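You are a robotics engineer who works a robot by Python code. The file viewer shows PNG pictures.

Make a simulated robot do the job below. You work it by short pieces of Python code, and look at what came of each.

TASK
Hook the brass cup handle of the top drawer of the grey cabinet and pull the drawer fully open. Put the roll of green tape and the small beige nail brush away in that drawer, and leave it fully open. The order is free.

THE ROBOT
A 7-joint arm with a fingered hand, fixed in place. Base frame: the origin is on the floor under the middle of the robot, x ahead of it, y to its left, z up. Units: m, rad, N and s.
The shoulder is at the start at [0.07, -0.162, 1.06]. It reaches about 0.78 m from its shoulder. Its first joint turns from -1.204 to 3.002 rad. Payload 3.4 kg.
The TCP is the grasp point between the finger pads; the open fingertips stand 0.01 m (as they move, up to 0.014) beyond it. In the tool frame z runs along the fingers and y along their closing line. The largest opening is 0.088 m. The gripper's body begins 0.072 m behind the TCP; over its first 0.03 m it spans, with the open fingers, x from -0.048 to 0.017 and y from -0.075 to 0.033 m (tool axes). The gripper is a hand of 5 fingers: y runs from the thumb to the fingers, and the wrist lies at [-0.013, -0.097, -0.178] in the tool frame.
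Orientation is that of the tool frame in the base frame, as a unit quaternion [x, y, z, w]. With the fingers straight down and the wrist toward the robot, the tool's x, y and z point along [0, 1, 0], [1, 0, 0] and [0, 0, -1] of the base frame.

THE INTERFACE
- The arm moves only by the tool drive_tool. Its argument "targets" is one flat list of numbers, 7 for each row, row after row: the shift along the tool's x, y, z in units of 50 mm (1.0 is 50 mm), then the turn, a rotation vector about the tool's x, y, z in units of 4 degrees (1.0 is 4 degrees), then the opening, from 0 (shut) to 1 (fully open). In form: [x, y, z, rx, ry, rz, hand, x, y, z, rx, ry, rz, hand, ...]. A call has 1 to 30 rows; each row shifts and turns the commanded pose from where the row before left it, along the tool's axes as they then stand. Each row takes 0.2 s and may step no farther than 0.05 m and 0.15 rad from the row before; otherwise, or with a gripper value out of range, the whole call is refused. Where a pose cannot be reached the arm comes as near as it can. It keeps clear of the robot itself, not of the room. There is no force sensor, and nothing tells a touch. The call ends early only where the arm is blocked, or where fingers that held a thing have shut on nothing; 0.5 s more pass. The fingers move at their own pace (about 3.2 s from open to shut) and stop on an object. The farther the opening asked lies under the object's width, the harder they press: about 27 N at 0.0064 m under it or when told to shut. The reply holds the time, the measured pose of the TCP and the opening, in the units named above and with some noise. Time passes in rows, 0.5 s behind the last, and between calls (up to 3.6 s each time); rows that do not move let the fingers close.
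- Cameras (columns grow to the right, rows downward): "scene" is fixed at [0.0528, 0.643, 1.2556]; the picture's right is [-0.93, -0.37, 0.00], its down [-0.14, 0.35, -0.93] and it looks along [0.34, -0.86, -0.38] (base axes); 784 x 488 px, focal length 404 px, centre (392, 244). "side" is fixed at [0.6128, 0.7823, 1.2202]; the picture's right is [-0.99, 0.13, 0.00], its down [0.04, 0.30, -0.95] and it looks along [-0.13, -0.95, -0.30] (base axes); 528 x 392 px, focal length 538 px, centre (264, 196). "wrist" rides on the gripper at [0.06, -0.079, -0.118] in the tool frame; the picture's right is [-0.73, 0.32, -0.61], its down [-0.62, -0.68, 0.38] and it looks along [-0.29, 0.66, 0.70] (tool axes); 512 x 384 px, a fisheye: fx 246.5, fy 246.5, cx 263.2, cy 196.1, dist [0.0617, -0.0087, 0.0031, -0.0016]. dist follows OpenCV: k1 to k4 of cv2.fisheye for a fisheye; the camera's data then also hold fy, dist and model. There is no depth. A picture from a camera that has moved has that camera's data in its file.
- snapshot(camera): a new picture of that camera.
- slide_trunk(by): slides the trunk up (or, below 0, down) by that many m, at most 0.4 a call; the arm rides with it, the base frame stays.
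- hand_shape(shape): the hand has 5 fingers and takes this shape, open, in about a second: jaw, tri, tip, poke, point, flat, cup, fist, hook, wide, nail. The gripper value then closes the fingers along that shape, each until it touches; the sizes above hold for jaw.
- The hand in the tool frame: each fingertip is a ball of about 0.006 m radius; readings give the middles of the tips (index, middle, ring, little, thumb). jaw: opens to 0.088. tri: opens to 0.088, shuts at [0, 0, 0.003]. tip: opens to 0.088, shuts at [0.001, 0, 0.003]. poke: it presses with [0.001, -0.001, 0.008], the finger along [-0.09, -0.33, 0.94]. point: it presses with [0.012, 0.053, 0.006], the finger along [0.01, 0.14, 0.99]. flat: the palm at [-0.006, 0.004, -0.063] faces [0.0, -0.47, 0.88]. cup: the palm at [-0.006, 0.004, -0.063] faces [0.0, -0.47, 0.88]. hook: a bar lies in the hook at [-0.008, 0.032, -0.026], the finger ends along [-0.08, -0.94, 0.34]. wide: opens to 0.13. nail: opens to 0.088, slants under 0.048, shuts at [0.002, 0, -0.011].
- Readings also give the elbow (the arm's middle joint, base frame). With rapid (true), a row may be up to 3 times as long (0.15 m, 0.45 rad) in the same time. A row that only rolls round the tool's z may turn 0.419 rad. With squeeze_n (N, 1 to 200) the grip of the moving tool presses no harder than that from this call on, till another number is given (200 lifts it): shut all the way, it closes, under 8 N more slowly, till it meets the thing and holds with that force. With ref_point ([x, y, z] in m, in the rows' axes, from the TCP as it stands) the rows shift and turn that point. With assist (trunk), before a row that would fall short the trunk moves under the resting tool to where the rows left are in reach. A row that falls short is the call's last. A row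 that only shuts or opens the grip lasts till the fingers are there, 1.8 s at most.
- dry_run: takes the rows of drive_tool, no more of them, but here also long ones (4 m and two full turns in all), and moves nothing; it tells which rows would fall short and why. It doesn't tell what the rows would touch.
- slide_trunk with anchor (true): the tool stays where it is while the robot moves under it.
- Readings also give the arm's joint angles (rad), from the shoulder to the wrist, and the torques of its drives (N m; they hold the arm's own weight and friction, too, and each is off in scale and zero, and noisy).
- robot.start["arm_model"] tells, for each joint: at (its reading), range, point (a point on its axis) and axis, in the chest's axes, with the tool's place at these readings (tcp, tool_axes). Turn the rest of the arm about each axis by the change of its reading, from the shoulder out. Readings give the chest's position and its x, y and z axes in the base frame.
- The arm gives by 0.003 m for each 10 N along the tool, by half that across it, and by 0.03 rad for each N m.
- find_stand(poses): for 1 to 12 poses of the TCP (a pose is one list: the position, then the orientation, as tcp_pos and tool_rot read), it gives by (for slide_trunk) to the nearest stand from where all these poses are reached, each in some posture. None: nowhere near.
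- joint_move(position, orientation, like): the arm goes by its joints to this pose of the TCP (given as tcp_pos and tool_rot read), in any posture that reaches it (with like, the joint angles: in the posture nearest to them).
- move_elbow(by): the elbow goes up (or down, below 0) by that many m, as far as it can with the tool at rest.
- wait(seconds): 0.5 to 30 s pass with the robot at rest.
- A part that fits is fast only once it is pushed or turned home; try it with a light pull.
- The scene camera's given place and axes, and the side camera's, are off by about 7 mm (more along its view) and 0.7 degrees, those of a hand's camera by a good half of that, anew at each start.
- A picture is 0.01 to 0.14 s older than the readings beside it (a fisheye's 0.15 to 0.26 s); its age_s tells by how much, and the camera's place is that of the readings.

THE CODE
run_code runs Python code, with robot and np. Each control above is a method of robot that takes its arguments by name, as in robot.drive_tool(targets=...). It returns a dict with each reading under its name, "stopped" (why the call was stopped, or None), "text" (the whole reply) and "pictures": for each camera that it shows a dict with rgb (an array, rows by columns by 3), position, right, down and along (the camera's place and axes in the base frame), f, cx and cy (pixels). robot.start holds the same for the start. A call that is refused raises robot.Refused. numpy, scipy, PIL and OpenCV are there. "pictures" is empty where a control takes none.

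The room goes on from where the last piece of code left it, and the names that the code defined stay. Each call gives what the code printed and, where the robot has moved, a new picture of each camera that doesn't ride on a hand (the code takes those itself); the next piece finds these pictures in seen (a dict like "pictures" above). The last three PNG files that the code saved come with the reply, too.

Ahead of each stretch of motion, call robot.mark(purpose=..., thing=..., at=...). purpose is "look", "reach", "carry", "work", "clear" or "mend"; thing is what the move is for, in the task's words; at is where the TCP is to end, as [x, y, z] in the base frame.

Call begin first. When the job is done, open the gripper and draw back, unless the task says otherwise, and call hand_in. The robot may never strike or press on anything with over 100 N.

Request:
begin()

```text
The code runs in /workdir/runs/start0.
time_s: 0.0
tcp_pos: [0.5386, -0.1048, 1.1532]
tool_rot: [0.707, 0.707, 0.0, -0.001]
width: 0.0878
shape: jaw
fingertips: [[0.0049, 0.0494, 0.0022], [-0.0087, 0.0498, 0.0025], [-0.0233, 0.0498, 0.0008], [-0.0357, 0.048, -0.0164], [-0.0005, -0.0497, 0.0006]]
joint angles: [2.36, 0.546, -1.822, 1.468, -1.429, 1.41, -2.246]
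joint torques: [7.41, -1.4, 4.19, -2.06, -0.55, -0.42, 0.08]
elbow: [0.2698, -0.2992, 1.255]
trunk travel left (down, up): [-0.546, 0.394]
chest position: [0.0009, -0.0007, 1.0594]
chest axes: [[1.0, -0.0002, -0.0008], [0.0002, 1.0, 0.0014], [0.0008, -0.0014, 1.0]]
at 0 s; pictures: scene, side
```

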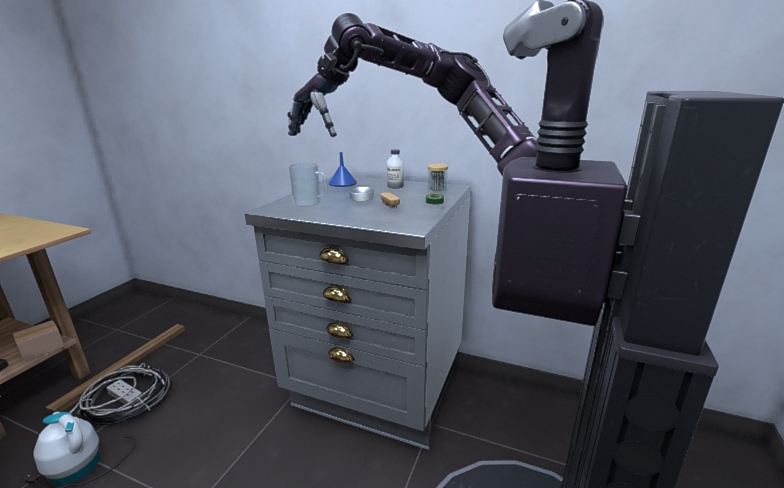

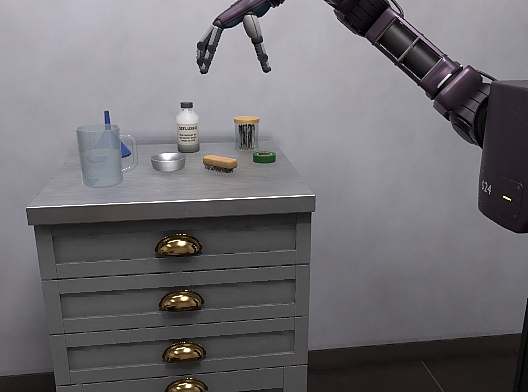

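```python
from PIL import Image
import json
s=robot.start
for k,v in s.items():
    if k not in('pictures','text'): print(k,v)
for c,p in s['pictures'].items():
    print(c,{k:v for k,v in p.items() if k!='rgb'})
def up(p,box,f,name):
    im=Image.fromarray(p['rgb']).crop(box); im=im.resize((im.width*f,im.height*f),Image.BICUBIC); im.save(name)
up(s['pictures']['scene'],(230,130,490,330),4,'a.png')
up(s['pictures']['side'],(10,90,330,330),4,'b.png')
w=robot.snapshot(camera='wrist')
print({k:v for k,v in w['pictures']['wrist'].items() if k!='rgb'})
up(w['pictures']['wrist'],(0,0,512,384),2,'c.png')
```

```text
stopped None
time_s 0.0
tcp_pos [0.5386, -0.1048, 1.1532]
tool_rot [0.707, 0.707, 0.0, -0.001]
width 0.0878
shape jaw
fingertips [[0.0049, 0.0494, 0.0022], [-0.0087, 0.0498, 0.0025], [-0.0233, 0.0498, 0.0008], [-0.0357, 0.048, -0.0164], [-0.0005, -0.0497, 0.0006]]
joint angles [2.36, 0.546, -1.822, 1.468, -1.429, 1.41, -2.246]
joint torques [7.41, -1.4, 4.19, -2.06, -0.55, -0.42, 0.08]
elbow [0.2698, -0.2992, 1.255]
trunk travel left (down, up) [-0.546, 0.394]
chest position [0.0009, -0.0007, 1.0594]
chest axes [[1.0, -0.0002, -0.0008], [0.0002, 1.0, 0.0014], [0.0008, -0.0014, 1.0]]
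arm_model {'at': [2.36038, 0.54629, -1.82212, 1.468, -1.42977, 1.41023, -2.24572], 'range': [[-1.15192, 2.96706], [-0.40143, 2.56563], [-2.56563, 2.56563], [0.03491, 2.51327], [-2.86234, 2.86234], [-1.41372, 1.41372], [-3.00197, 3.00197]], 'point': [[0.0692, -0.0936, 0.0002], [0.0692, -0.1601, 0.0003], [0.1249, -0.2082, 0.0566], [0.27, -0.2968, 0.1933], [0.3348, -0.2495, 0.2303], [0.4395, -0.1128, 0.2734], [0.4726, -0.1129, 0.2295]], 'axis': [[0.0, -1.0, 0.0014], [0.7106, -0.001, -0.7036], [0.6012, -0.5187, 0.6079], [-0.5974, 0.2136, 0.773], [0.5896, 0.7703, 0.2428], [-0.6222, 0.6249, -0.4716], [0.6027, -0.0022, -0.798]], 'slides': [False, False, False, False, False, False, False], 'tcp': [0.5366, -0.1006, 0.0956], 'tool_axes': [[0.0013, 1.0, -0.0017], [1.0, -0.0013, 0.0011], [0.0011, -0.0017, -1.0]]}
scene {'position': array([0.0528, 0.643 , 1.2556]), 'right': array([-0.9281, -0.3723,  0.    ]), 'down': array([-0.14  ,  0.3489, -0.9266]), 'along': array([ 0.345 , -0.86  , -0.3759]), 'f': 403.5, 'cx': 392.0, 'cy': 244.0, 'age_s': 0.066}
wrist {'position': array([ 0.4609, -0.0441,  1.2716]), 'right': array([ 0.3228, -0.7261,  0.6072]), 'down': array([-0.6817, -0.6233, -0.383 ]), 'along': array([ 0.6566, -0.2904, -0.6961]), 'f': 246.5, 'cx': 263.2, 'cy': 196.1, 'fy': 246.5, 'dist': array([ 0.0617, -0.0087,  0.0031, -0.0016]), 'model': 'fisheye', 'age_s': 0.215}
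side {'position': array([0.6128, 0.7823, 1.2202]), 'right': array([-0.9912,  0.1325,  0.    ]), 'down': array([ 0.0396,  0.296 , -0.9544]), 'along': array([-0.1265, -0.946 , -0.2986]), 'f': 538.5, 'cx': 264.0, 'cy': 196.0, 'age_s': 0.055}
{'position': array([ 0.4609, -0.0441,  1.2716]), 'right': array([ 0.3228, -0.7261,  0.6072]), 'down': array([-0.6817, -0.6233, -0.383 ]), 'along': array([ 0.6566, -0.2904, -0.6961]), 'f': 246.5, 'cx': 263.2, 'cy': 196.1, 'fy': 246.5, 'dist': array([ 0.0617, -0.0087,  0.0031, -0.0016]), 'model': 'fisheye', 'age_s': 0.215}
at 0 s; pictures: a.png, b.png, c.png
```

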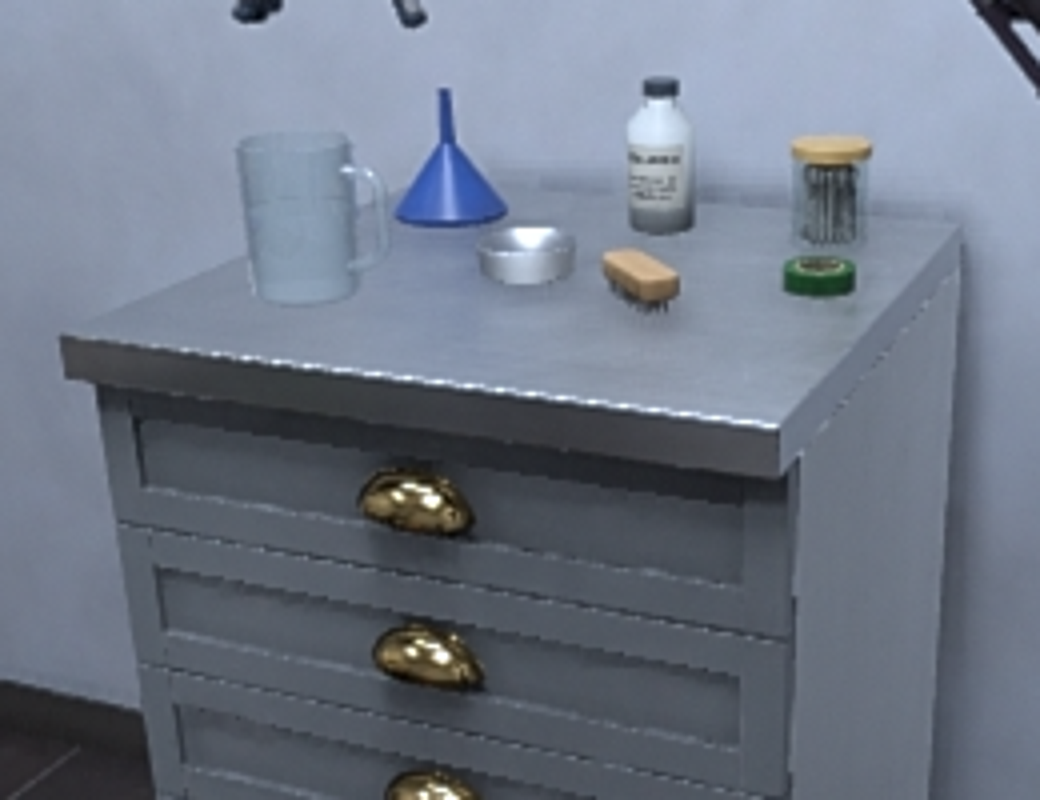

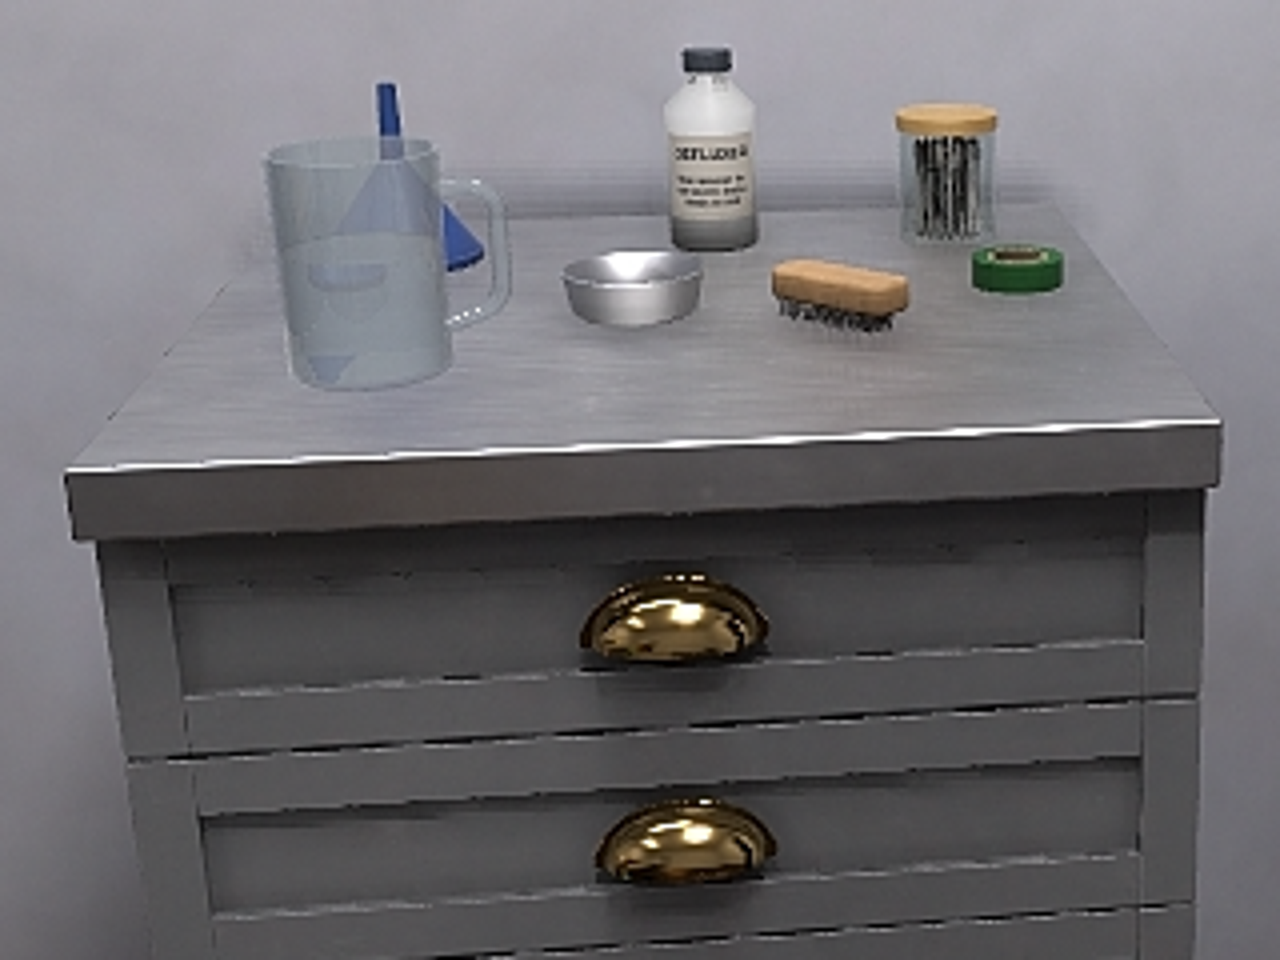

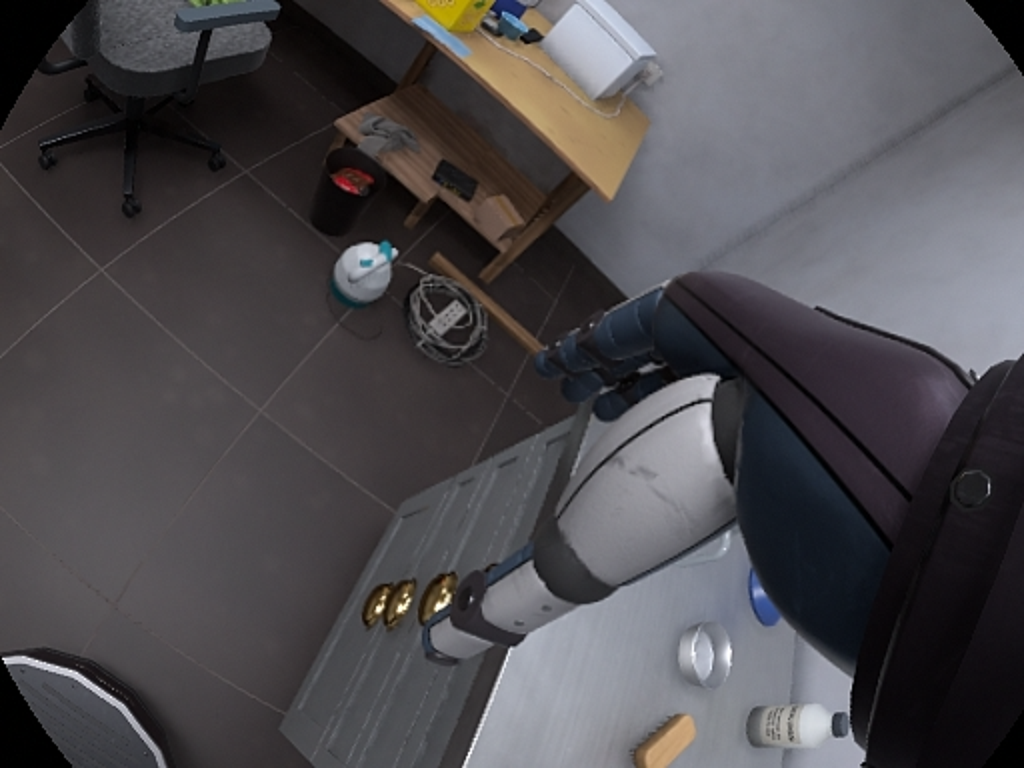

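```python
import cv2
from scipy.spatial.transform import Rotation as Rot
P0=dict(s['pictures'])
def ray(p,u,v):
    if p.get('model')=='fisheye':
        K=np.array([[p['f'],0,p['cx']],[0,p['fy'],p['cy']],[0,0,1.]])
        x,y=cv2.fisheye.undistortPoints(np.array([[[u,v]]],float),K,np.array(p['dist'],float))[0,0]
    else:
        x=(u-p['cx'])/p['f']; y=(v-p['cy'])/p['f']
    d=np.array(p['along'])+x*np.array(p['right'])+y*np.array(p['down'])
    return np.array(p['position']),d/np.linalg.norm(d)
def proj(p,X):
    X=np.atleast_2d(X)-np.array(p['position'])
    c=np.stack([X@p['right'],X@p['down'],X@p['along']],1)
    if p.get('model')=='fisheye':
        r=np.hypot(c[:,0],c[:,1]); th=np.arctan2(r,c[:,2]); k=p['dist']
        td=th*(1+k[0]*th**2+k[1]*th**4+k[2]*th**6+k[3]*th**8)
        return np.stack([p['cx']+p['f']*td*c[:,0]/r,p['cy']+p['fy']*td*c[:,1]/r],1)
    return np.stack([p['cx']+p['f']*c[:,0]/c[:,2],p['cy']+p['f']*c[:,1]/c[:,2]],1)
def tri(*rays):
    A=np.zeros((3,3));b=np.zeros(3)
    for o,d in rays:
        M=np.eye(3)-np.outer(d,d);A+=M;b+=M@o
    X=np.linalg.solve(A,b)
    return X,[round(float(np.linalg.norm(np.cross(X-o,d))),4) for o,d in rays]
def onz(r,z):
    o,d=r; return o+d*(z-o[2])/d[2]
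A=lambda u,v: ray(P0['scene'],230+u/4-.5,130+v/4-.5)
B=lambda u,v: ray(P0['side'],10+u/4-.5,90+v/4-.5)
C=lambda u,v: ray(P0['wrist'],u/2-.5,v/2-.5)
np.set_printoptions(precision=4,suppress=True)
pts={'top FL':((61,337),(65,470)),'top FR':((780,428),(1221,421)),'top FRb':((780,477),(1219,486)),'top FLb':((66,378),(75,540)),
'top BR':((962,228),(1055,203)),'h1 top':((415,467),(680,574)),'h1 L':((360,512),(581,650)),'h1 R':((474,528),(769,640)),
'h2 top':((428,623),(690,798)),'d1 botL':((118,523),(128,762)),'d1 botR':((790,640),(1197,697)),
'panel BL':((143,487),(184,698)),'panel BR':((742,585),(1142,639)),
'brush top':((640,265),(840,270)),'tape top':((820,264),(1017,254)),'bottle cap':((661,80),(707,50)),'jar':((832,143),(947,110)),'funnel':((445,89),(387,85)),'bowl':((527,239),(633,267)),'jug':((294,142),(352,153))}
for k,(a,b) in pts.items(): print(k,*tri(A(*a),B(*b)))
print(tri(A(640,265),B(840,270),C(667,740)))
print(tri(A(661,80),B(707,50),C(848,725)))
```

```text
top FL [ 0.9653 -0.3437  0.8571] [0.0042, 0.0042]
top FR [ 0.35   -0.3332  0.8657] [0.0006, 0.0006]
top FRb [ 0.3496 -0.3359  0.8277] [0.0004, 0.0004]
top FLb [ 0.9648 -0.342   0.8205] [0.0024, 0.0024]
top BR [ 0.3518 -0.938   0.8652] [0.0023, 0.0023]
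h1 top [ 0.6511 -0.3604  0.7802] [0.0003, 0.0003]
h1 L [ 0.7086 -0.3679  0.7319] [0.0024, 0.0024]
h1 R [ 0.6029 -0.3623  0.7363] [0.0007, 0.0007]
h2 top [ 0.6523 -0.368   0.6389] [0.0011, 0.0011]
d1 botL [ 0.9647 -0.3795  0.6735] [0.0019, 0.0019]
d1 botR [ 0.3499 -0.3761  0.6808] [0.0008, 0.0008]
panel BL [ 0.9291 -0.3755  0.7139] [0.0008, 0.0008]
panel BR [ 0.3856 -0.368   0.7235] [0.0005, 0.0005]
brush top [ 0.5471 -0.5665  0.9015] [0.0023, 0.0023]
tape top [ 0.4199 -0.6653  0.888 ] [0.0002, 0.0002]
bottle cap [ 0.6279 -0.8188  1.011 ] [0.0014, 0.0014]
jar [ 0.4532 -0.8079  0.9652] [0.0013, 0.0013]
funnel [ 0.8549 -0.8033  0.9916] [0.0019, 0.0019]
bowl [ 0.6805 -0.6262  0.8952] [0.0009, 0.0009]
jug [ 0.8313 -0.4985  0.9957] [0.0024, 0.0024]
(array([ 0.5445, -0.5333,  0.9065]), [0.0103, 0.0067, 0.0095])
(array([ 0.6267, -0.8081,  1.0108]), [0.0029, 0.0032, 0.0039])
at 0 s; pictures: none, as the robot has not moved
```

```python
LOG=[]
def state(r,tag=''):
    LOG.append((tag,{k:v for k,v in r.items() if k!='pictures'}))
    global cur
    cur=r
    print(r['text'])
def snaps():
    out={}
    for c in('scene','side','wrist'):
        r=robot.snapshot(camera=c); out[c]=r['pictures'][c]
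    return out
# several frames at the start pose, for calibration later
S0=[snaps() for i in range(4)]
robot.mark(purpose='reach',thing='brass cup handle of the top drawer',at=[0.655,-0.35,0.74])
r=robot.hand_shape(shape='hook'); state(r,'hook')
S1=[snaps() for i in range(4)]
def avg(S,c):
    p=dict(S[-1][c]); p['rgb']=np.mean([x[c]['rgb'].astype(float) for x in S],0).round().astype(np.uint8)
    for k in('position','right','down','along'): p[k]=np.mean([x[c][k] for x in S],0)
    return p
P0={c:avg(S0,c) for c in S0[0]};P1={c:avg(S1,c) for c in S1[0]}
up(P1['scene'],(260,10,400,150),7,'a.png')
up(P1['side'],(170,0,310,100),7,'b.png')
up(P1['wrist'],(0,0,512,384),2,'c.png')
```

```text
time_s: 1.6
tcp_pos: [0.5383, -0.1045, 1.1533]
tool_rot: [0.707, 0.707, -0.001, -0.001]
width: 0.0399
shape: hook
fingertips: [[0.0076, 0.0297, -0.0133], [-0.0089, 0.0332, -0.0083], [-0.0242, 0.0283, -0.0111], [-0.0402, 0.0213, -0.0229], [0.0405, 0.0416, -0.0368]]
joint angles: [2.36, 0.546, -1.822, 1.468, -1.429, 1.41, -2.244]
joint torques: [7.38, -1.87, 3.95, -2.22, -0.57, -0.43, 0.07]
elbow: [0.2698, -0.2992, 1.255]
trunk travel left (down, up): [-0.546, 0.394]
chest position: [0.0009, -0.0006, 1.0594]
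chest axes: [[1.0, 0.0, -0.0008], [0.0, 1.0, 0.0014], [0.0008, -0.0014, 1.0]]
at 2 s; pictures: scene, side, a.png, b.png, c.png
```

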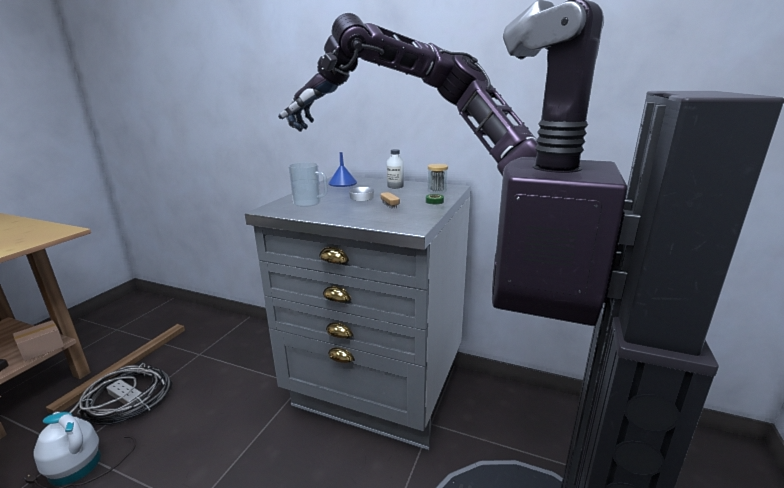

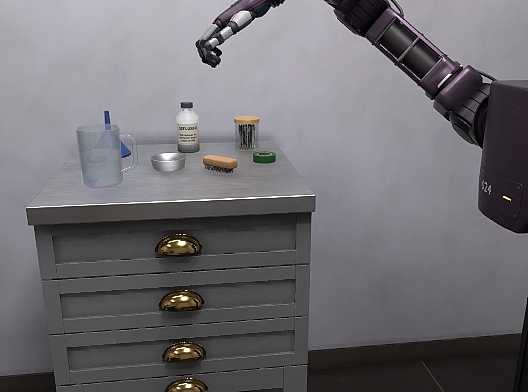

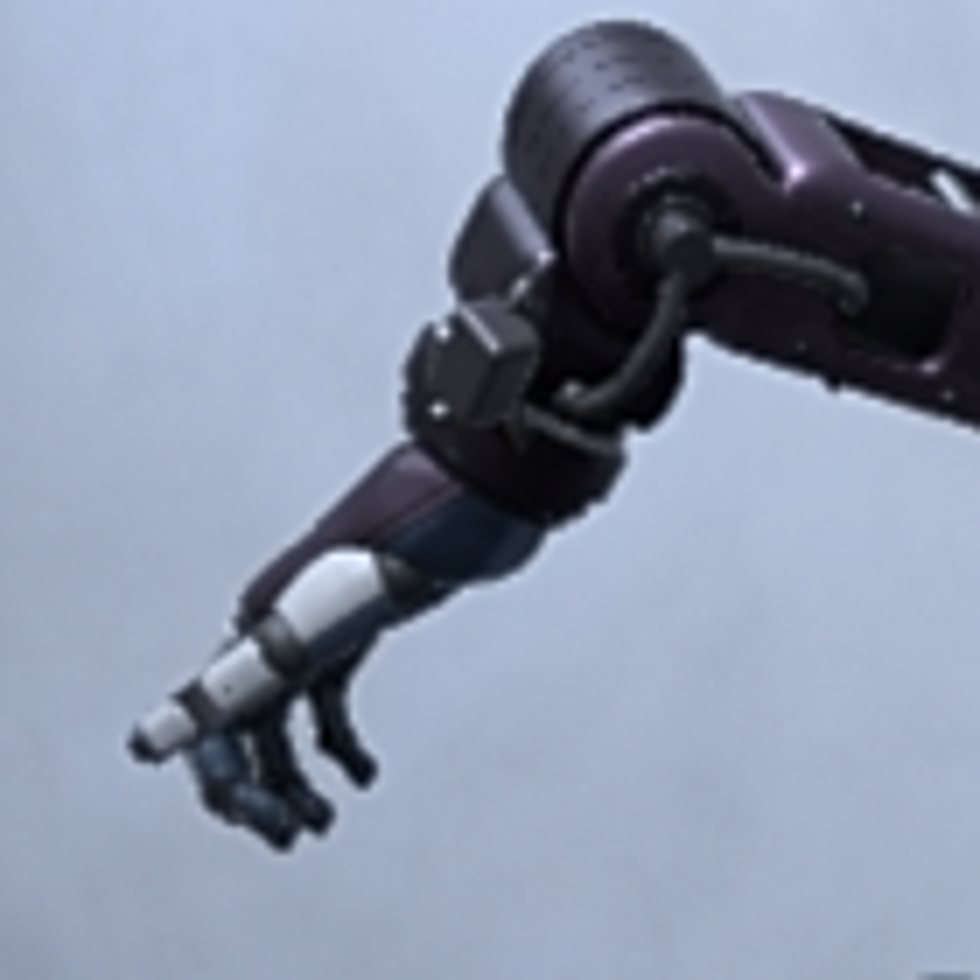

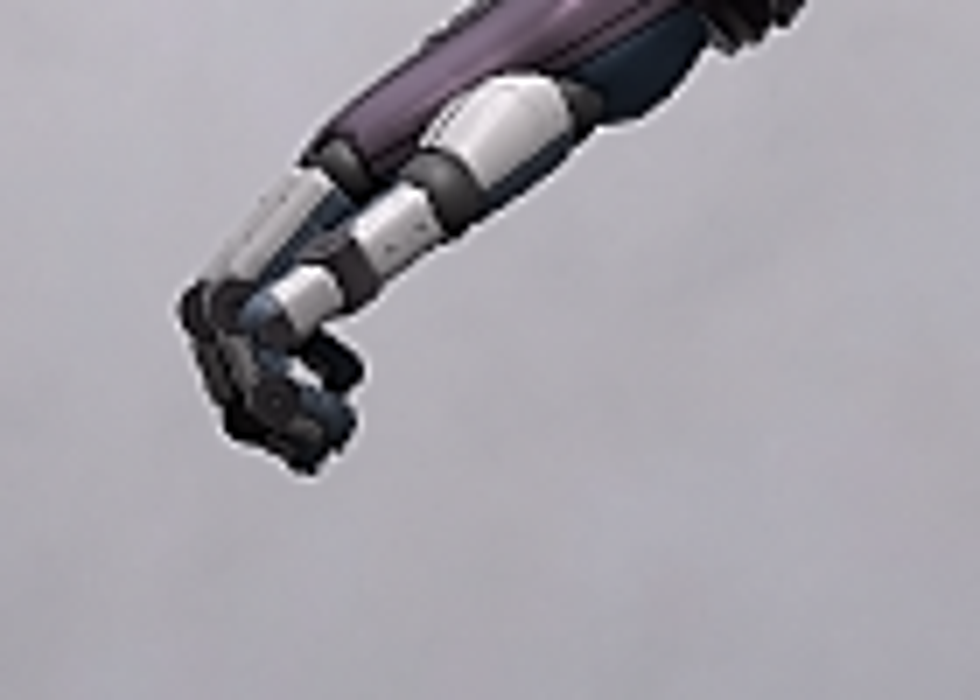

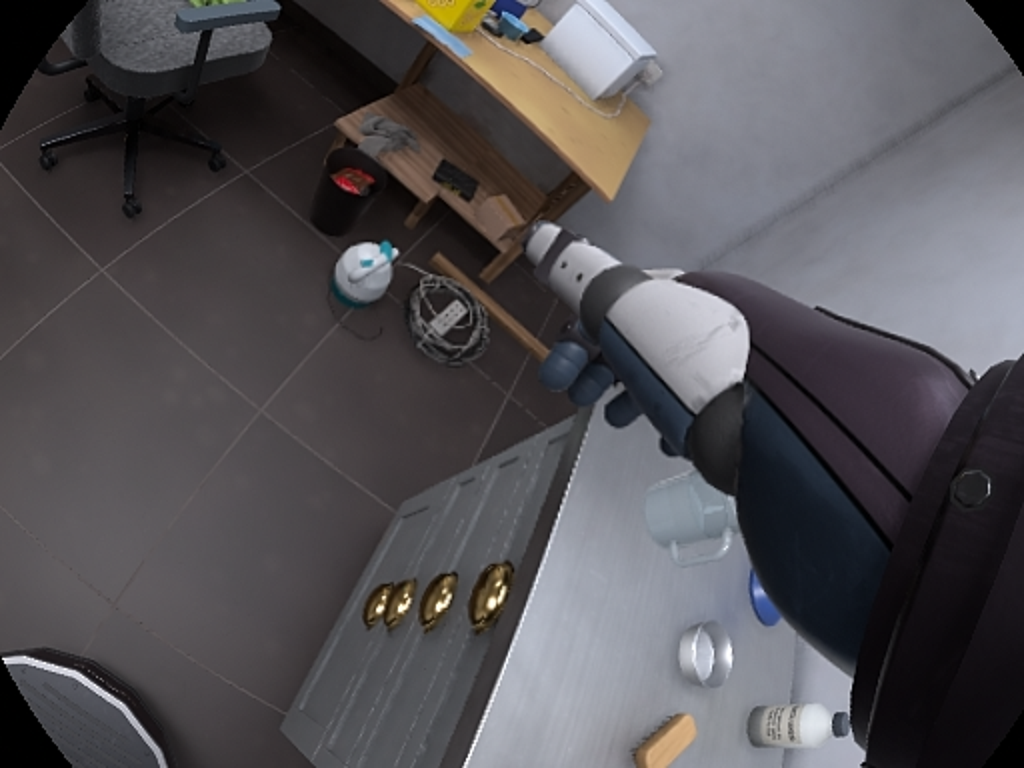

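```python
from PIL import ImageDraw
def pose(r): return np.array(r['tcp_pos']),Rot.from_quat(r['tool_rot']).as_matrix()
def tipsW(r):
    p,R=pose(r); return p+np.array(r['fingertips'])@R.T
def view(p,box,f,name,pts=None,rad=None,lines=None,gamma=1,grid=None):
    rgb=p['rgb']
    if gamma!=1: rgb=(255*(rgb/255.)**gamma).astype(np.uint8)
    im=Image.fromarray(rgb).crop(box); im=im.resize((im.width*f,im.height*f),Image.BICUBIC)
    d=ImageDraw.Draw(im)
    T=lambda uv:(uv+.5-np.array(box[:2]))*f
    if pts is not None:
        for X in np.atleast_2d(pts):
            u,v=T(proj(p,X)[0]); rr=2 if rad is None else rad*p['f']*f/np.linalg.norm(X-p['position'])
            d.ellipse([u-rr,v-rr,u+rr,v+rr],outline=(255,0,0))
    if lines is not None:
        for L in lines:
            L=np.array(L,float)
            if len(L)<6: L=np.concatenate([np.linspace(a,b,20) for a,b in zip(L[:-1],L[1:])])
            d.line([tuple(x) for x in T(proj(p,L))],fill=(255,0,0))
    if name: im.save(name)
    return im
def cat(ims,name):
    W=sum(i.width for i in ims);H=max(i.height for i in ims);o=Image.new('RGB',(W,H));x=0
    for i in ims:o.paste(i,(x,0));x+=i.width
    o.save(name)
R1=cur
cat([view(P0['scene'],(275,90,345,150),10,None,tipsW(s),.006),view(P1['scene'],(265,90,335,150),10,None,tipsW(R1),.006)],'a.png')
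cat([view(P0['side'],(190,25,280,85),10,None,tipsW(s),.006),view(P1['side'],(185,25,235,85),10,None,tipsW(R1),.006)],'b.png')
cat([view(P0['wrist'],(190,100,360,350),4,None,tipsW(s),.006),view(P1['wrist'],(190,100,360,350),4,None,tipsW(R1),.006)],'c.png')
```

```text
at 2 s; pictures: a.png, b.png, c.png
```

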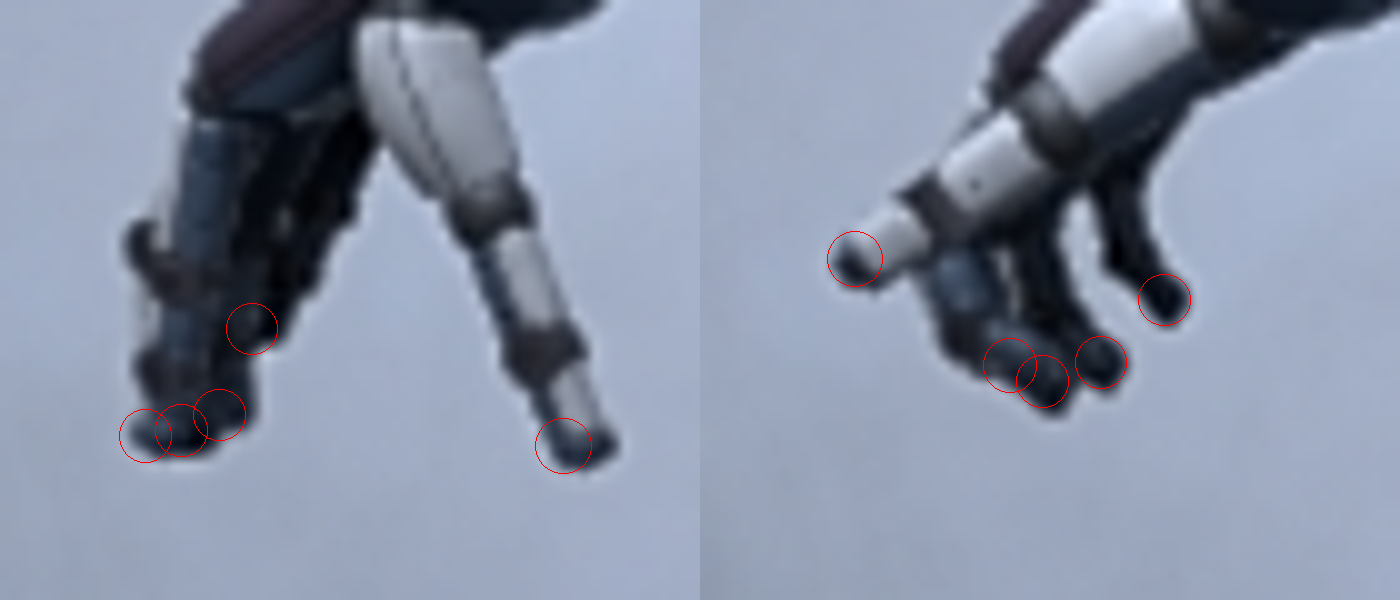

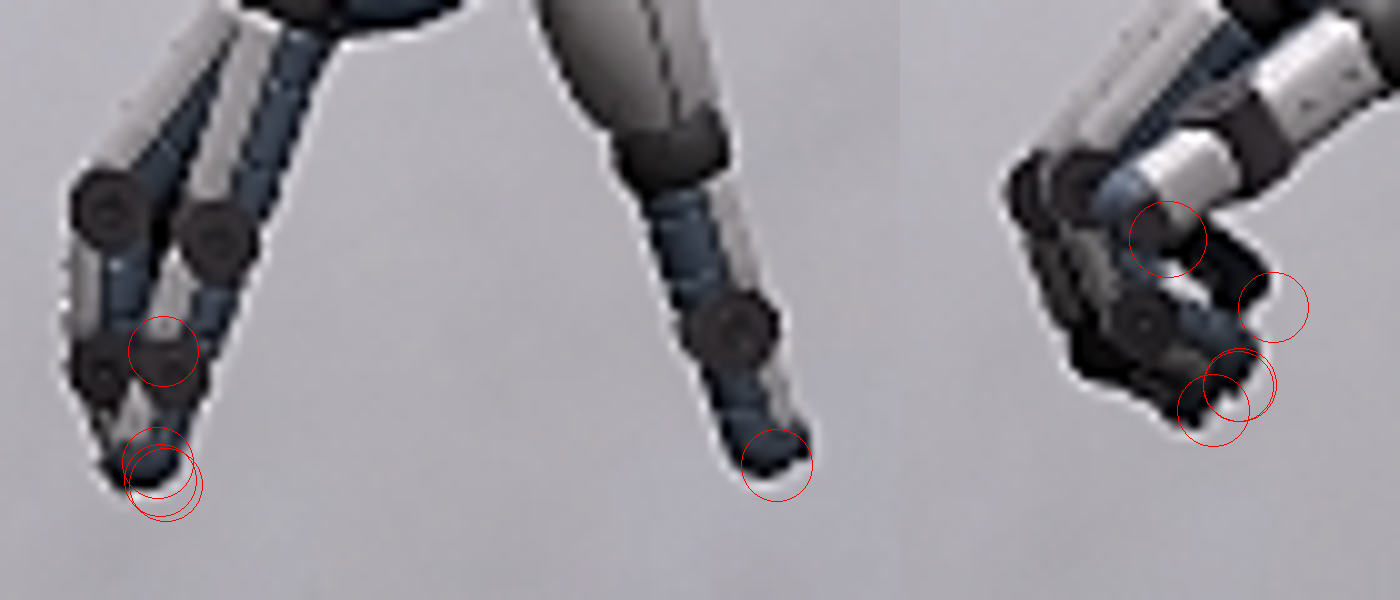

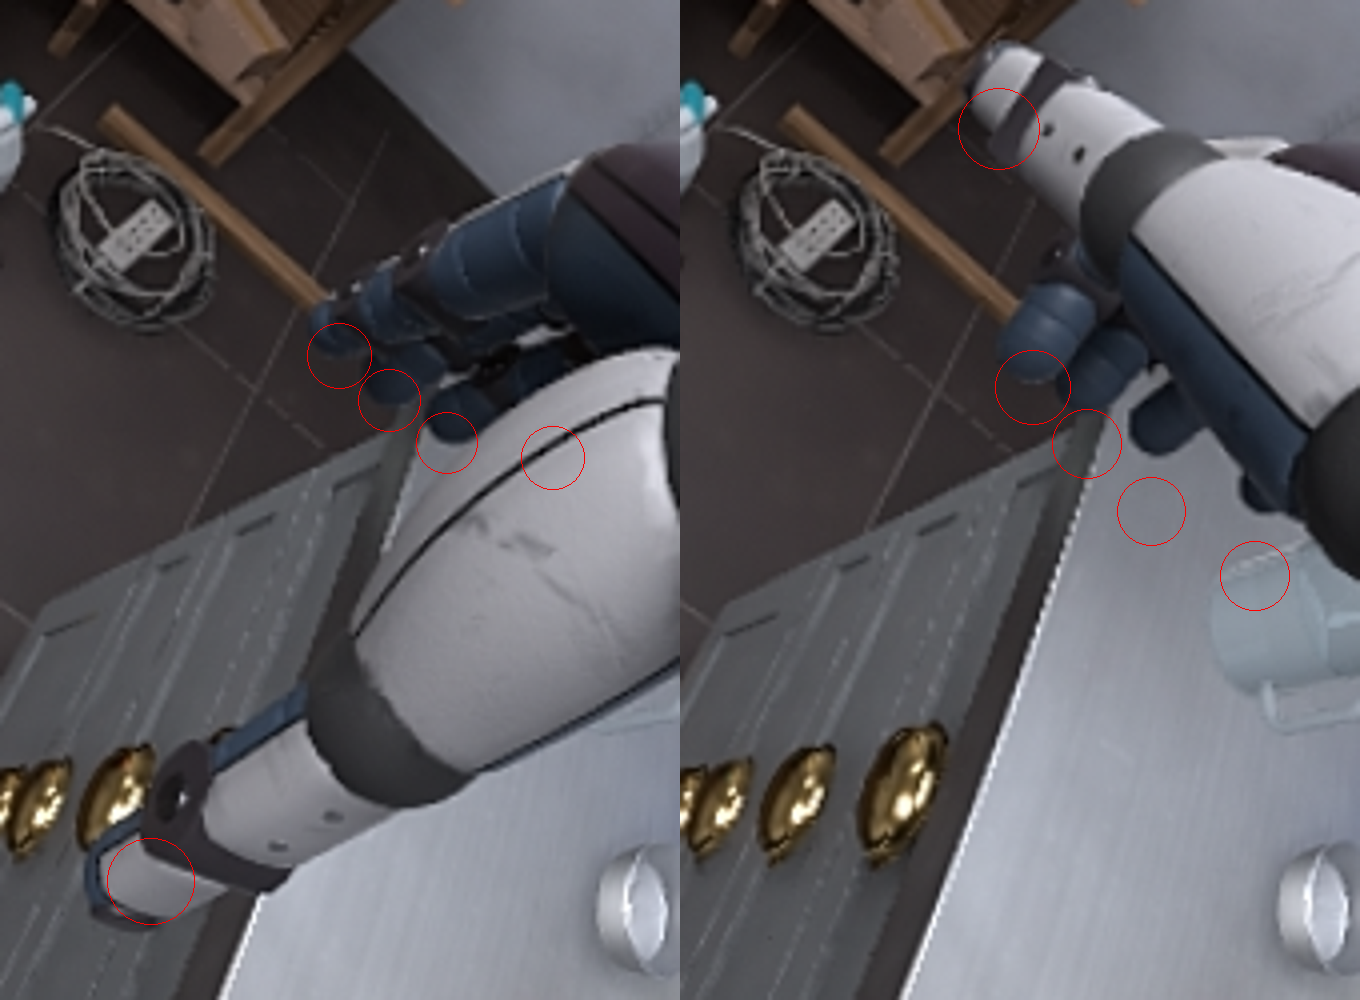

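```python
view(P1['scene'],(305,230,365,310),14,'a.png',gamma=.7)
view(P1['side'],(140,220,220,320),12,'b.png',gamma=.7)
view(P1['wrist'],(170,260,280,335),12,'c.png',gamma=.7)
```

```text
at 2 s; pictures: a.png, b.png, c.png
```

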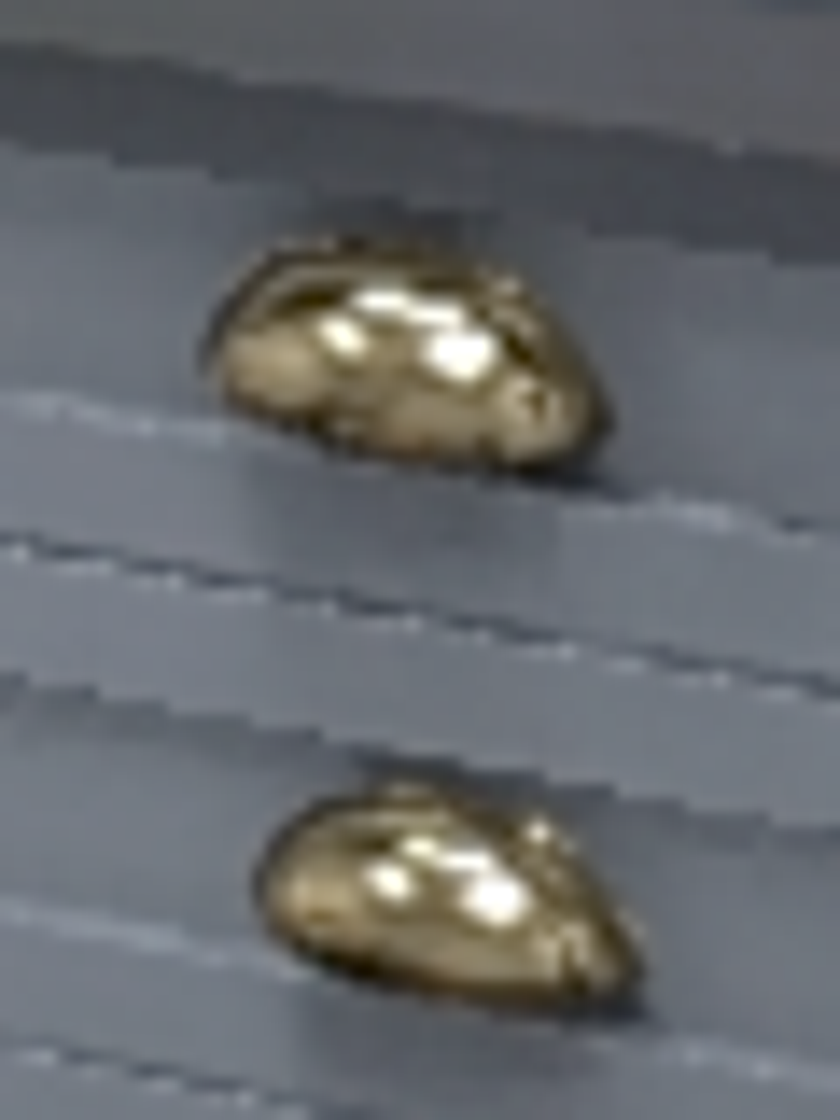

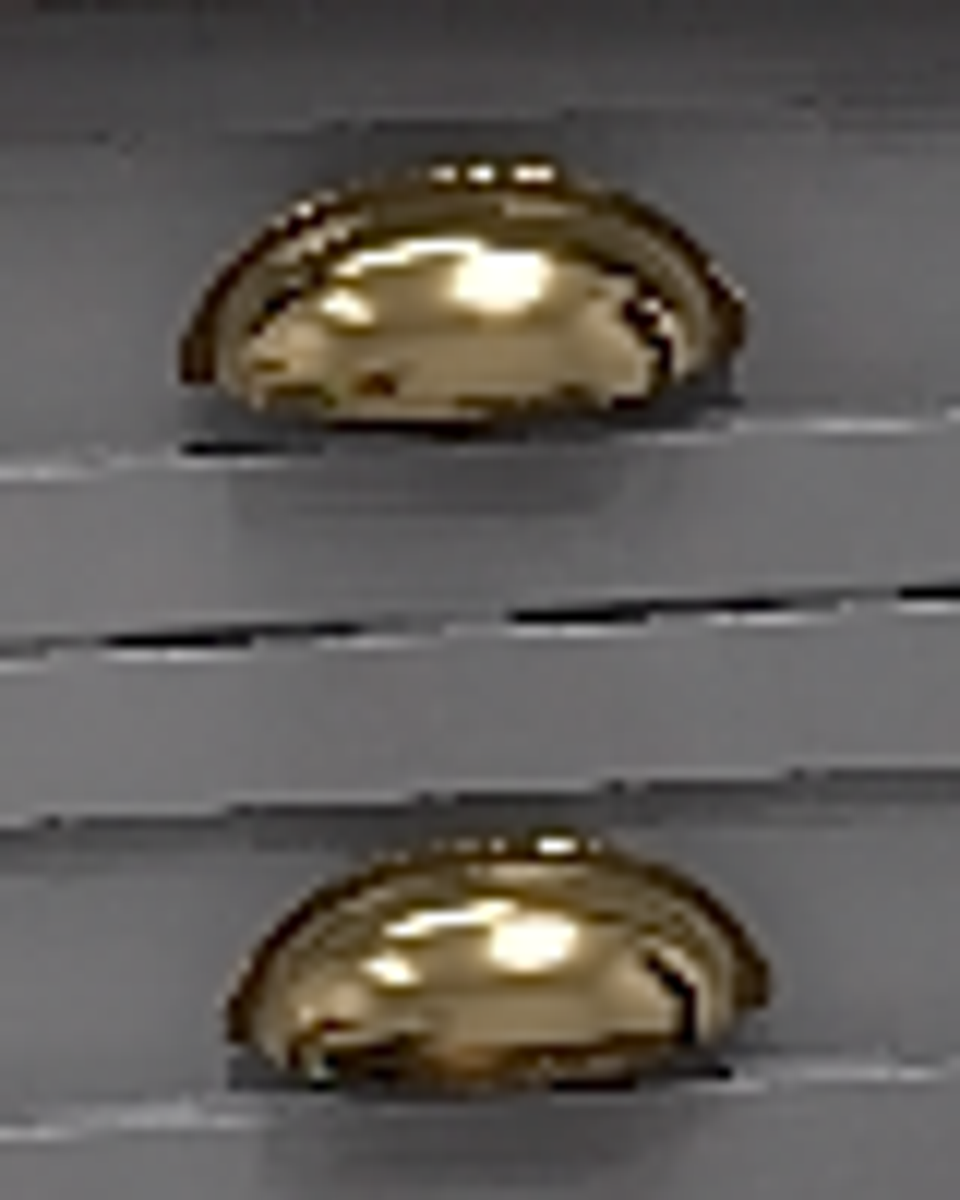

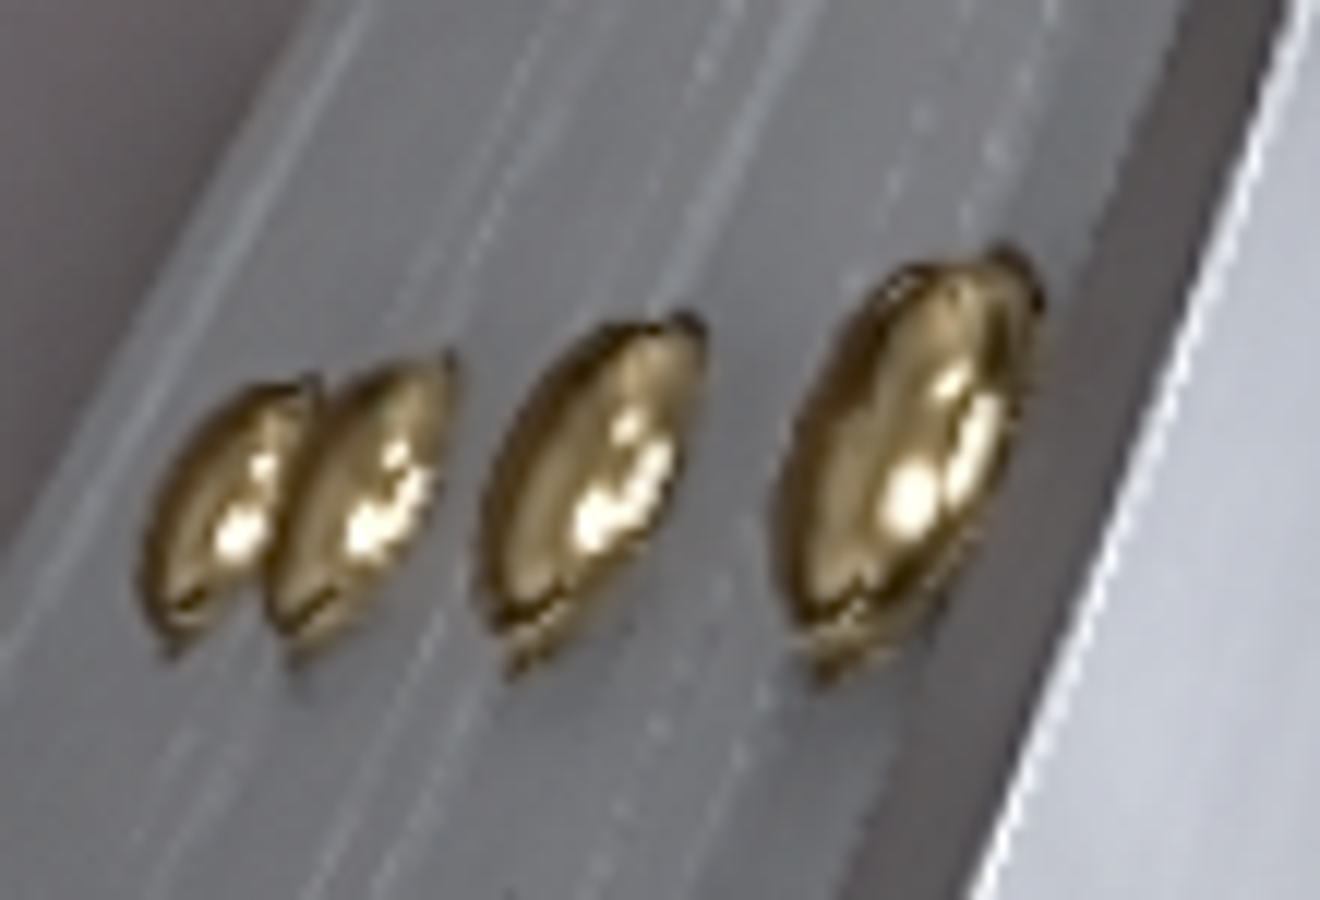

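```python
view(P1['scene'],(235,175,485,455),5,'a.png',gamma=.8)
view(P1['side'],(15,185,325,392),5,'b.png',gamma=.7)
view(P1['wrist'],(130,185,330,384),7,'c.png',gamma=.8)
```

```text
at 2 s; pictures: a.png, b.png, c.png
```

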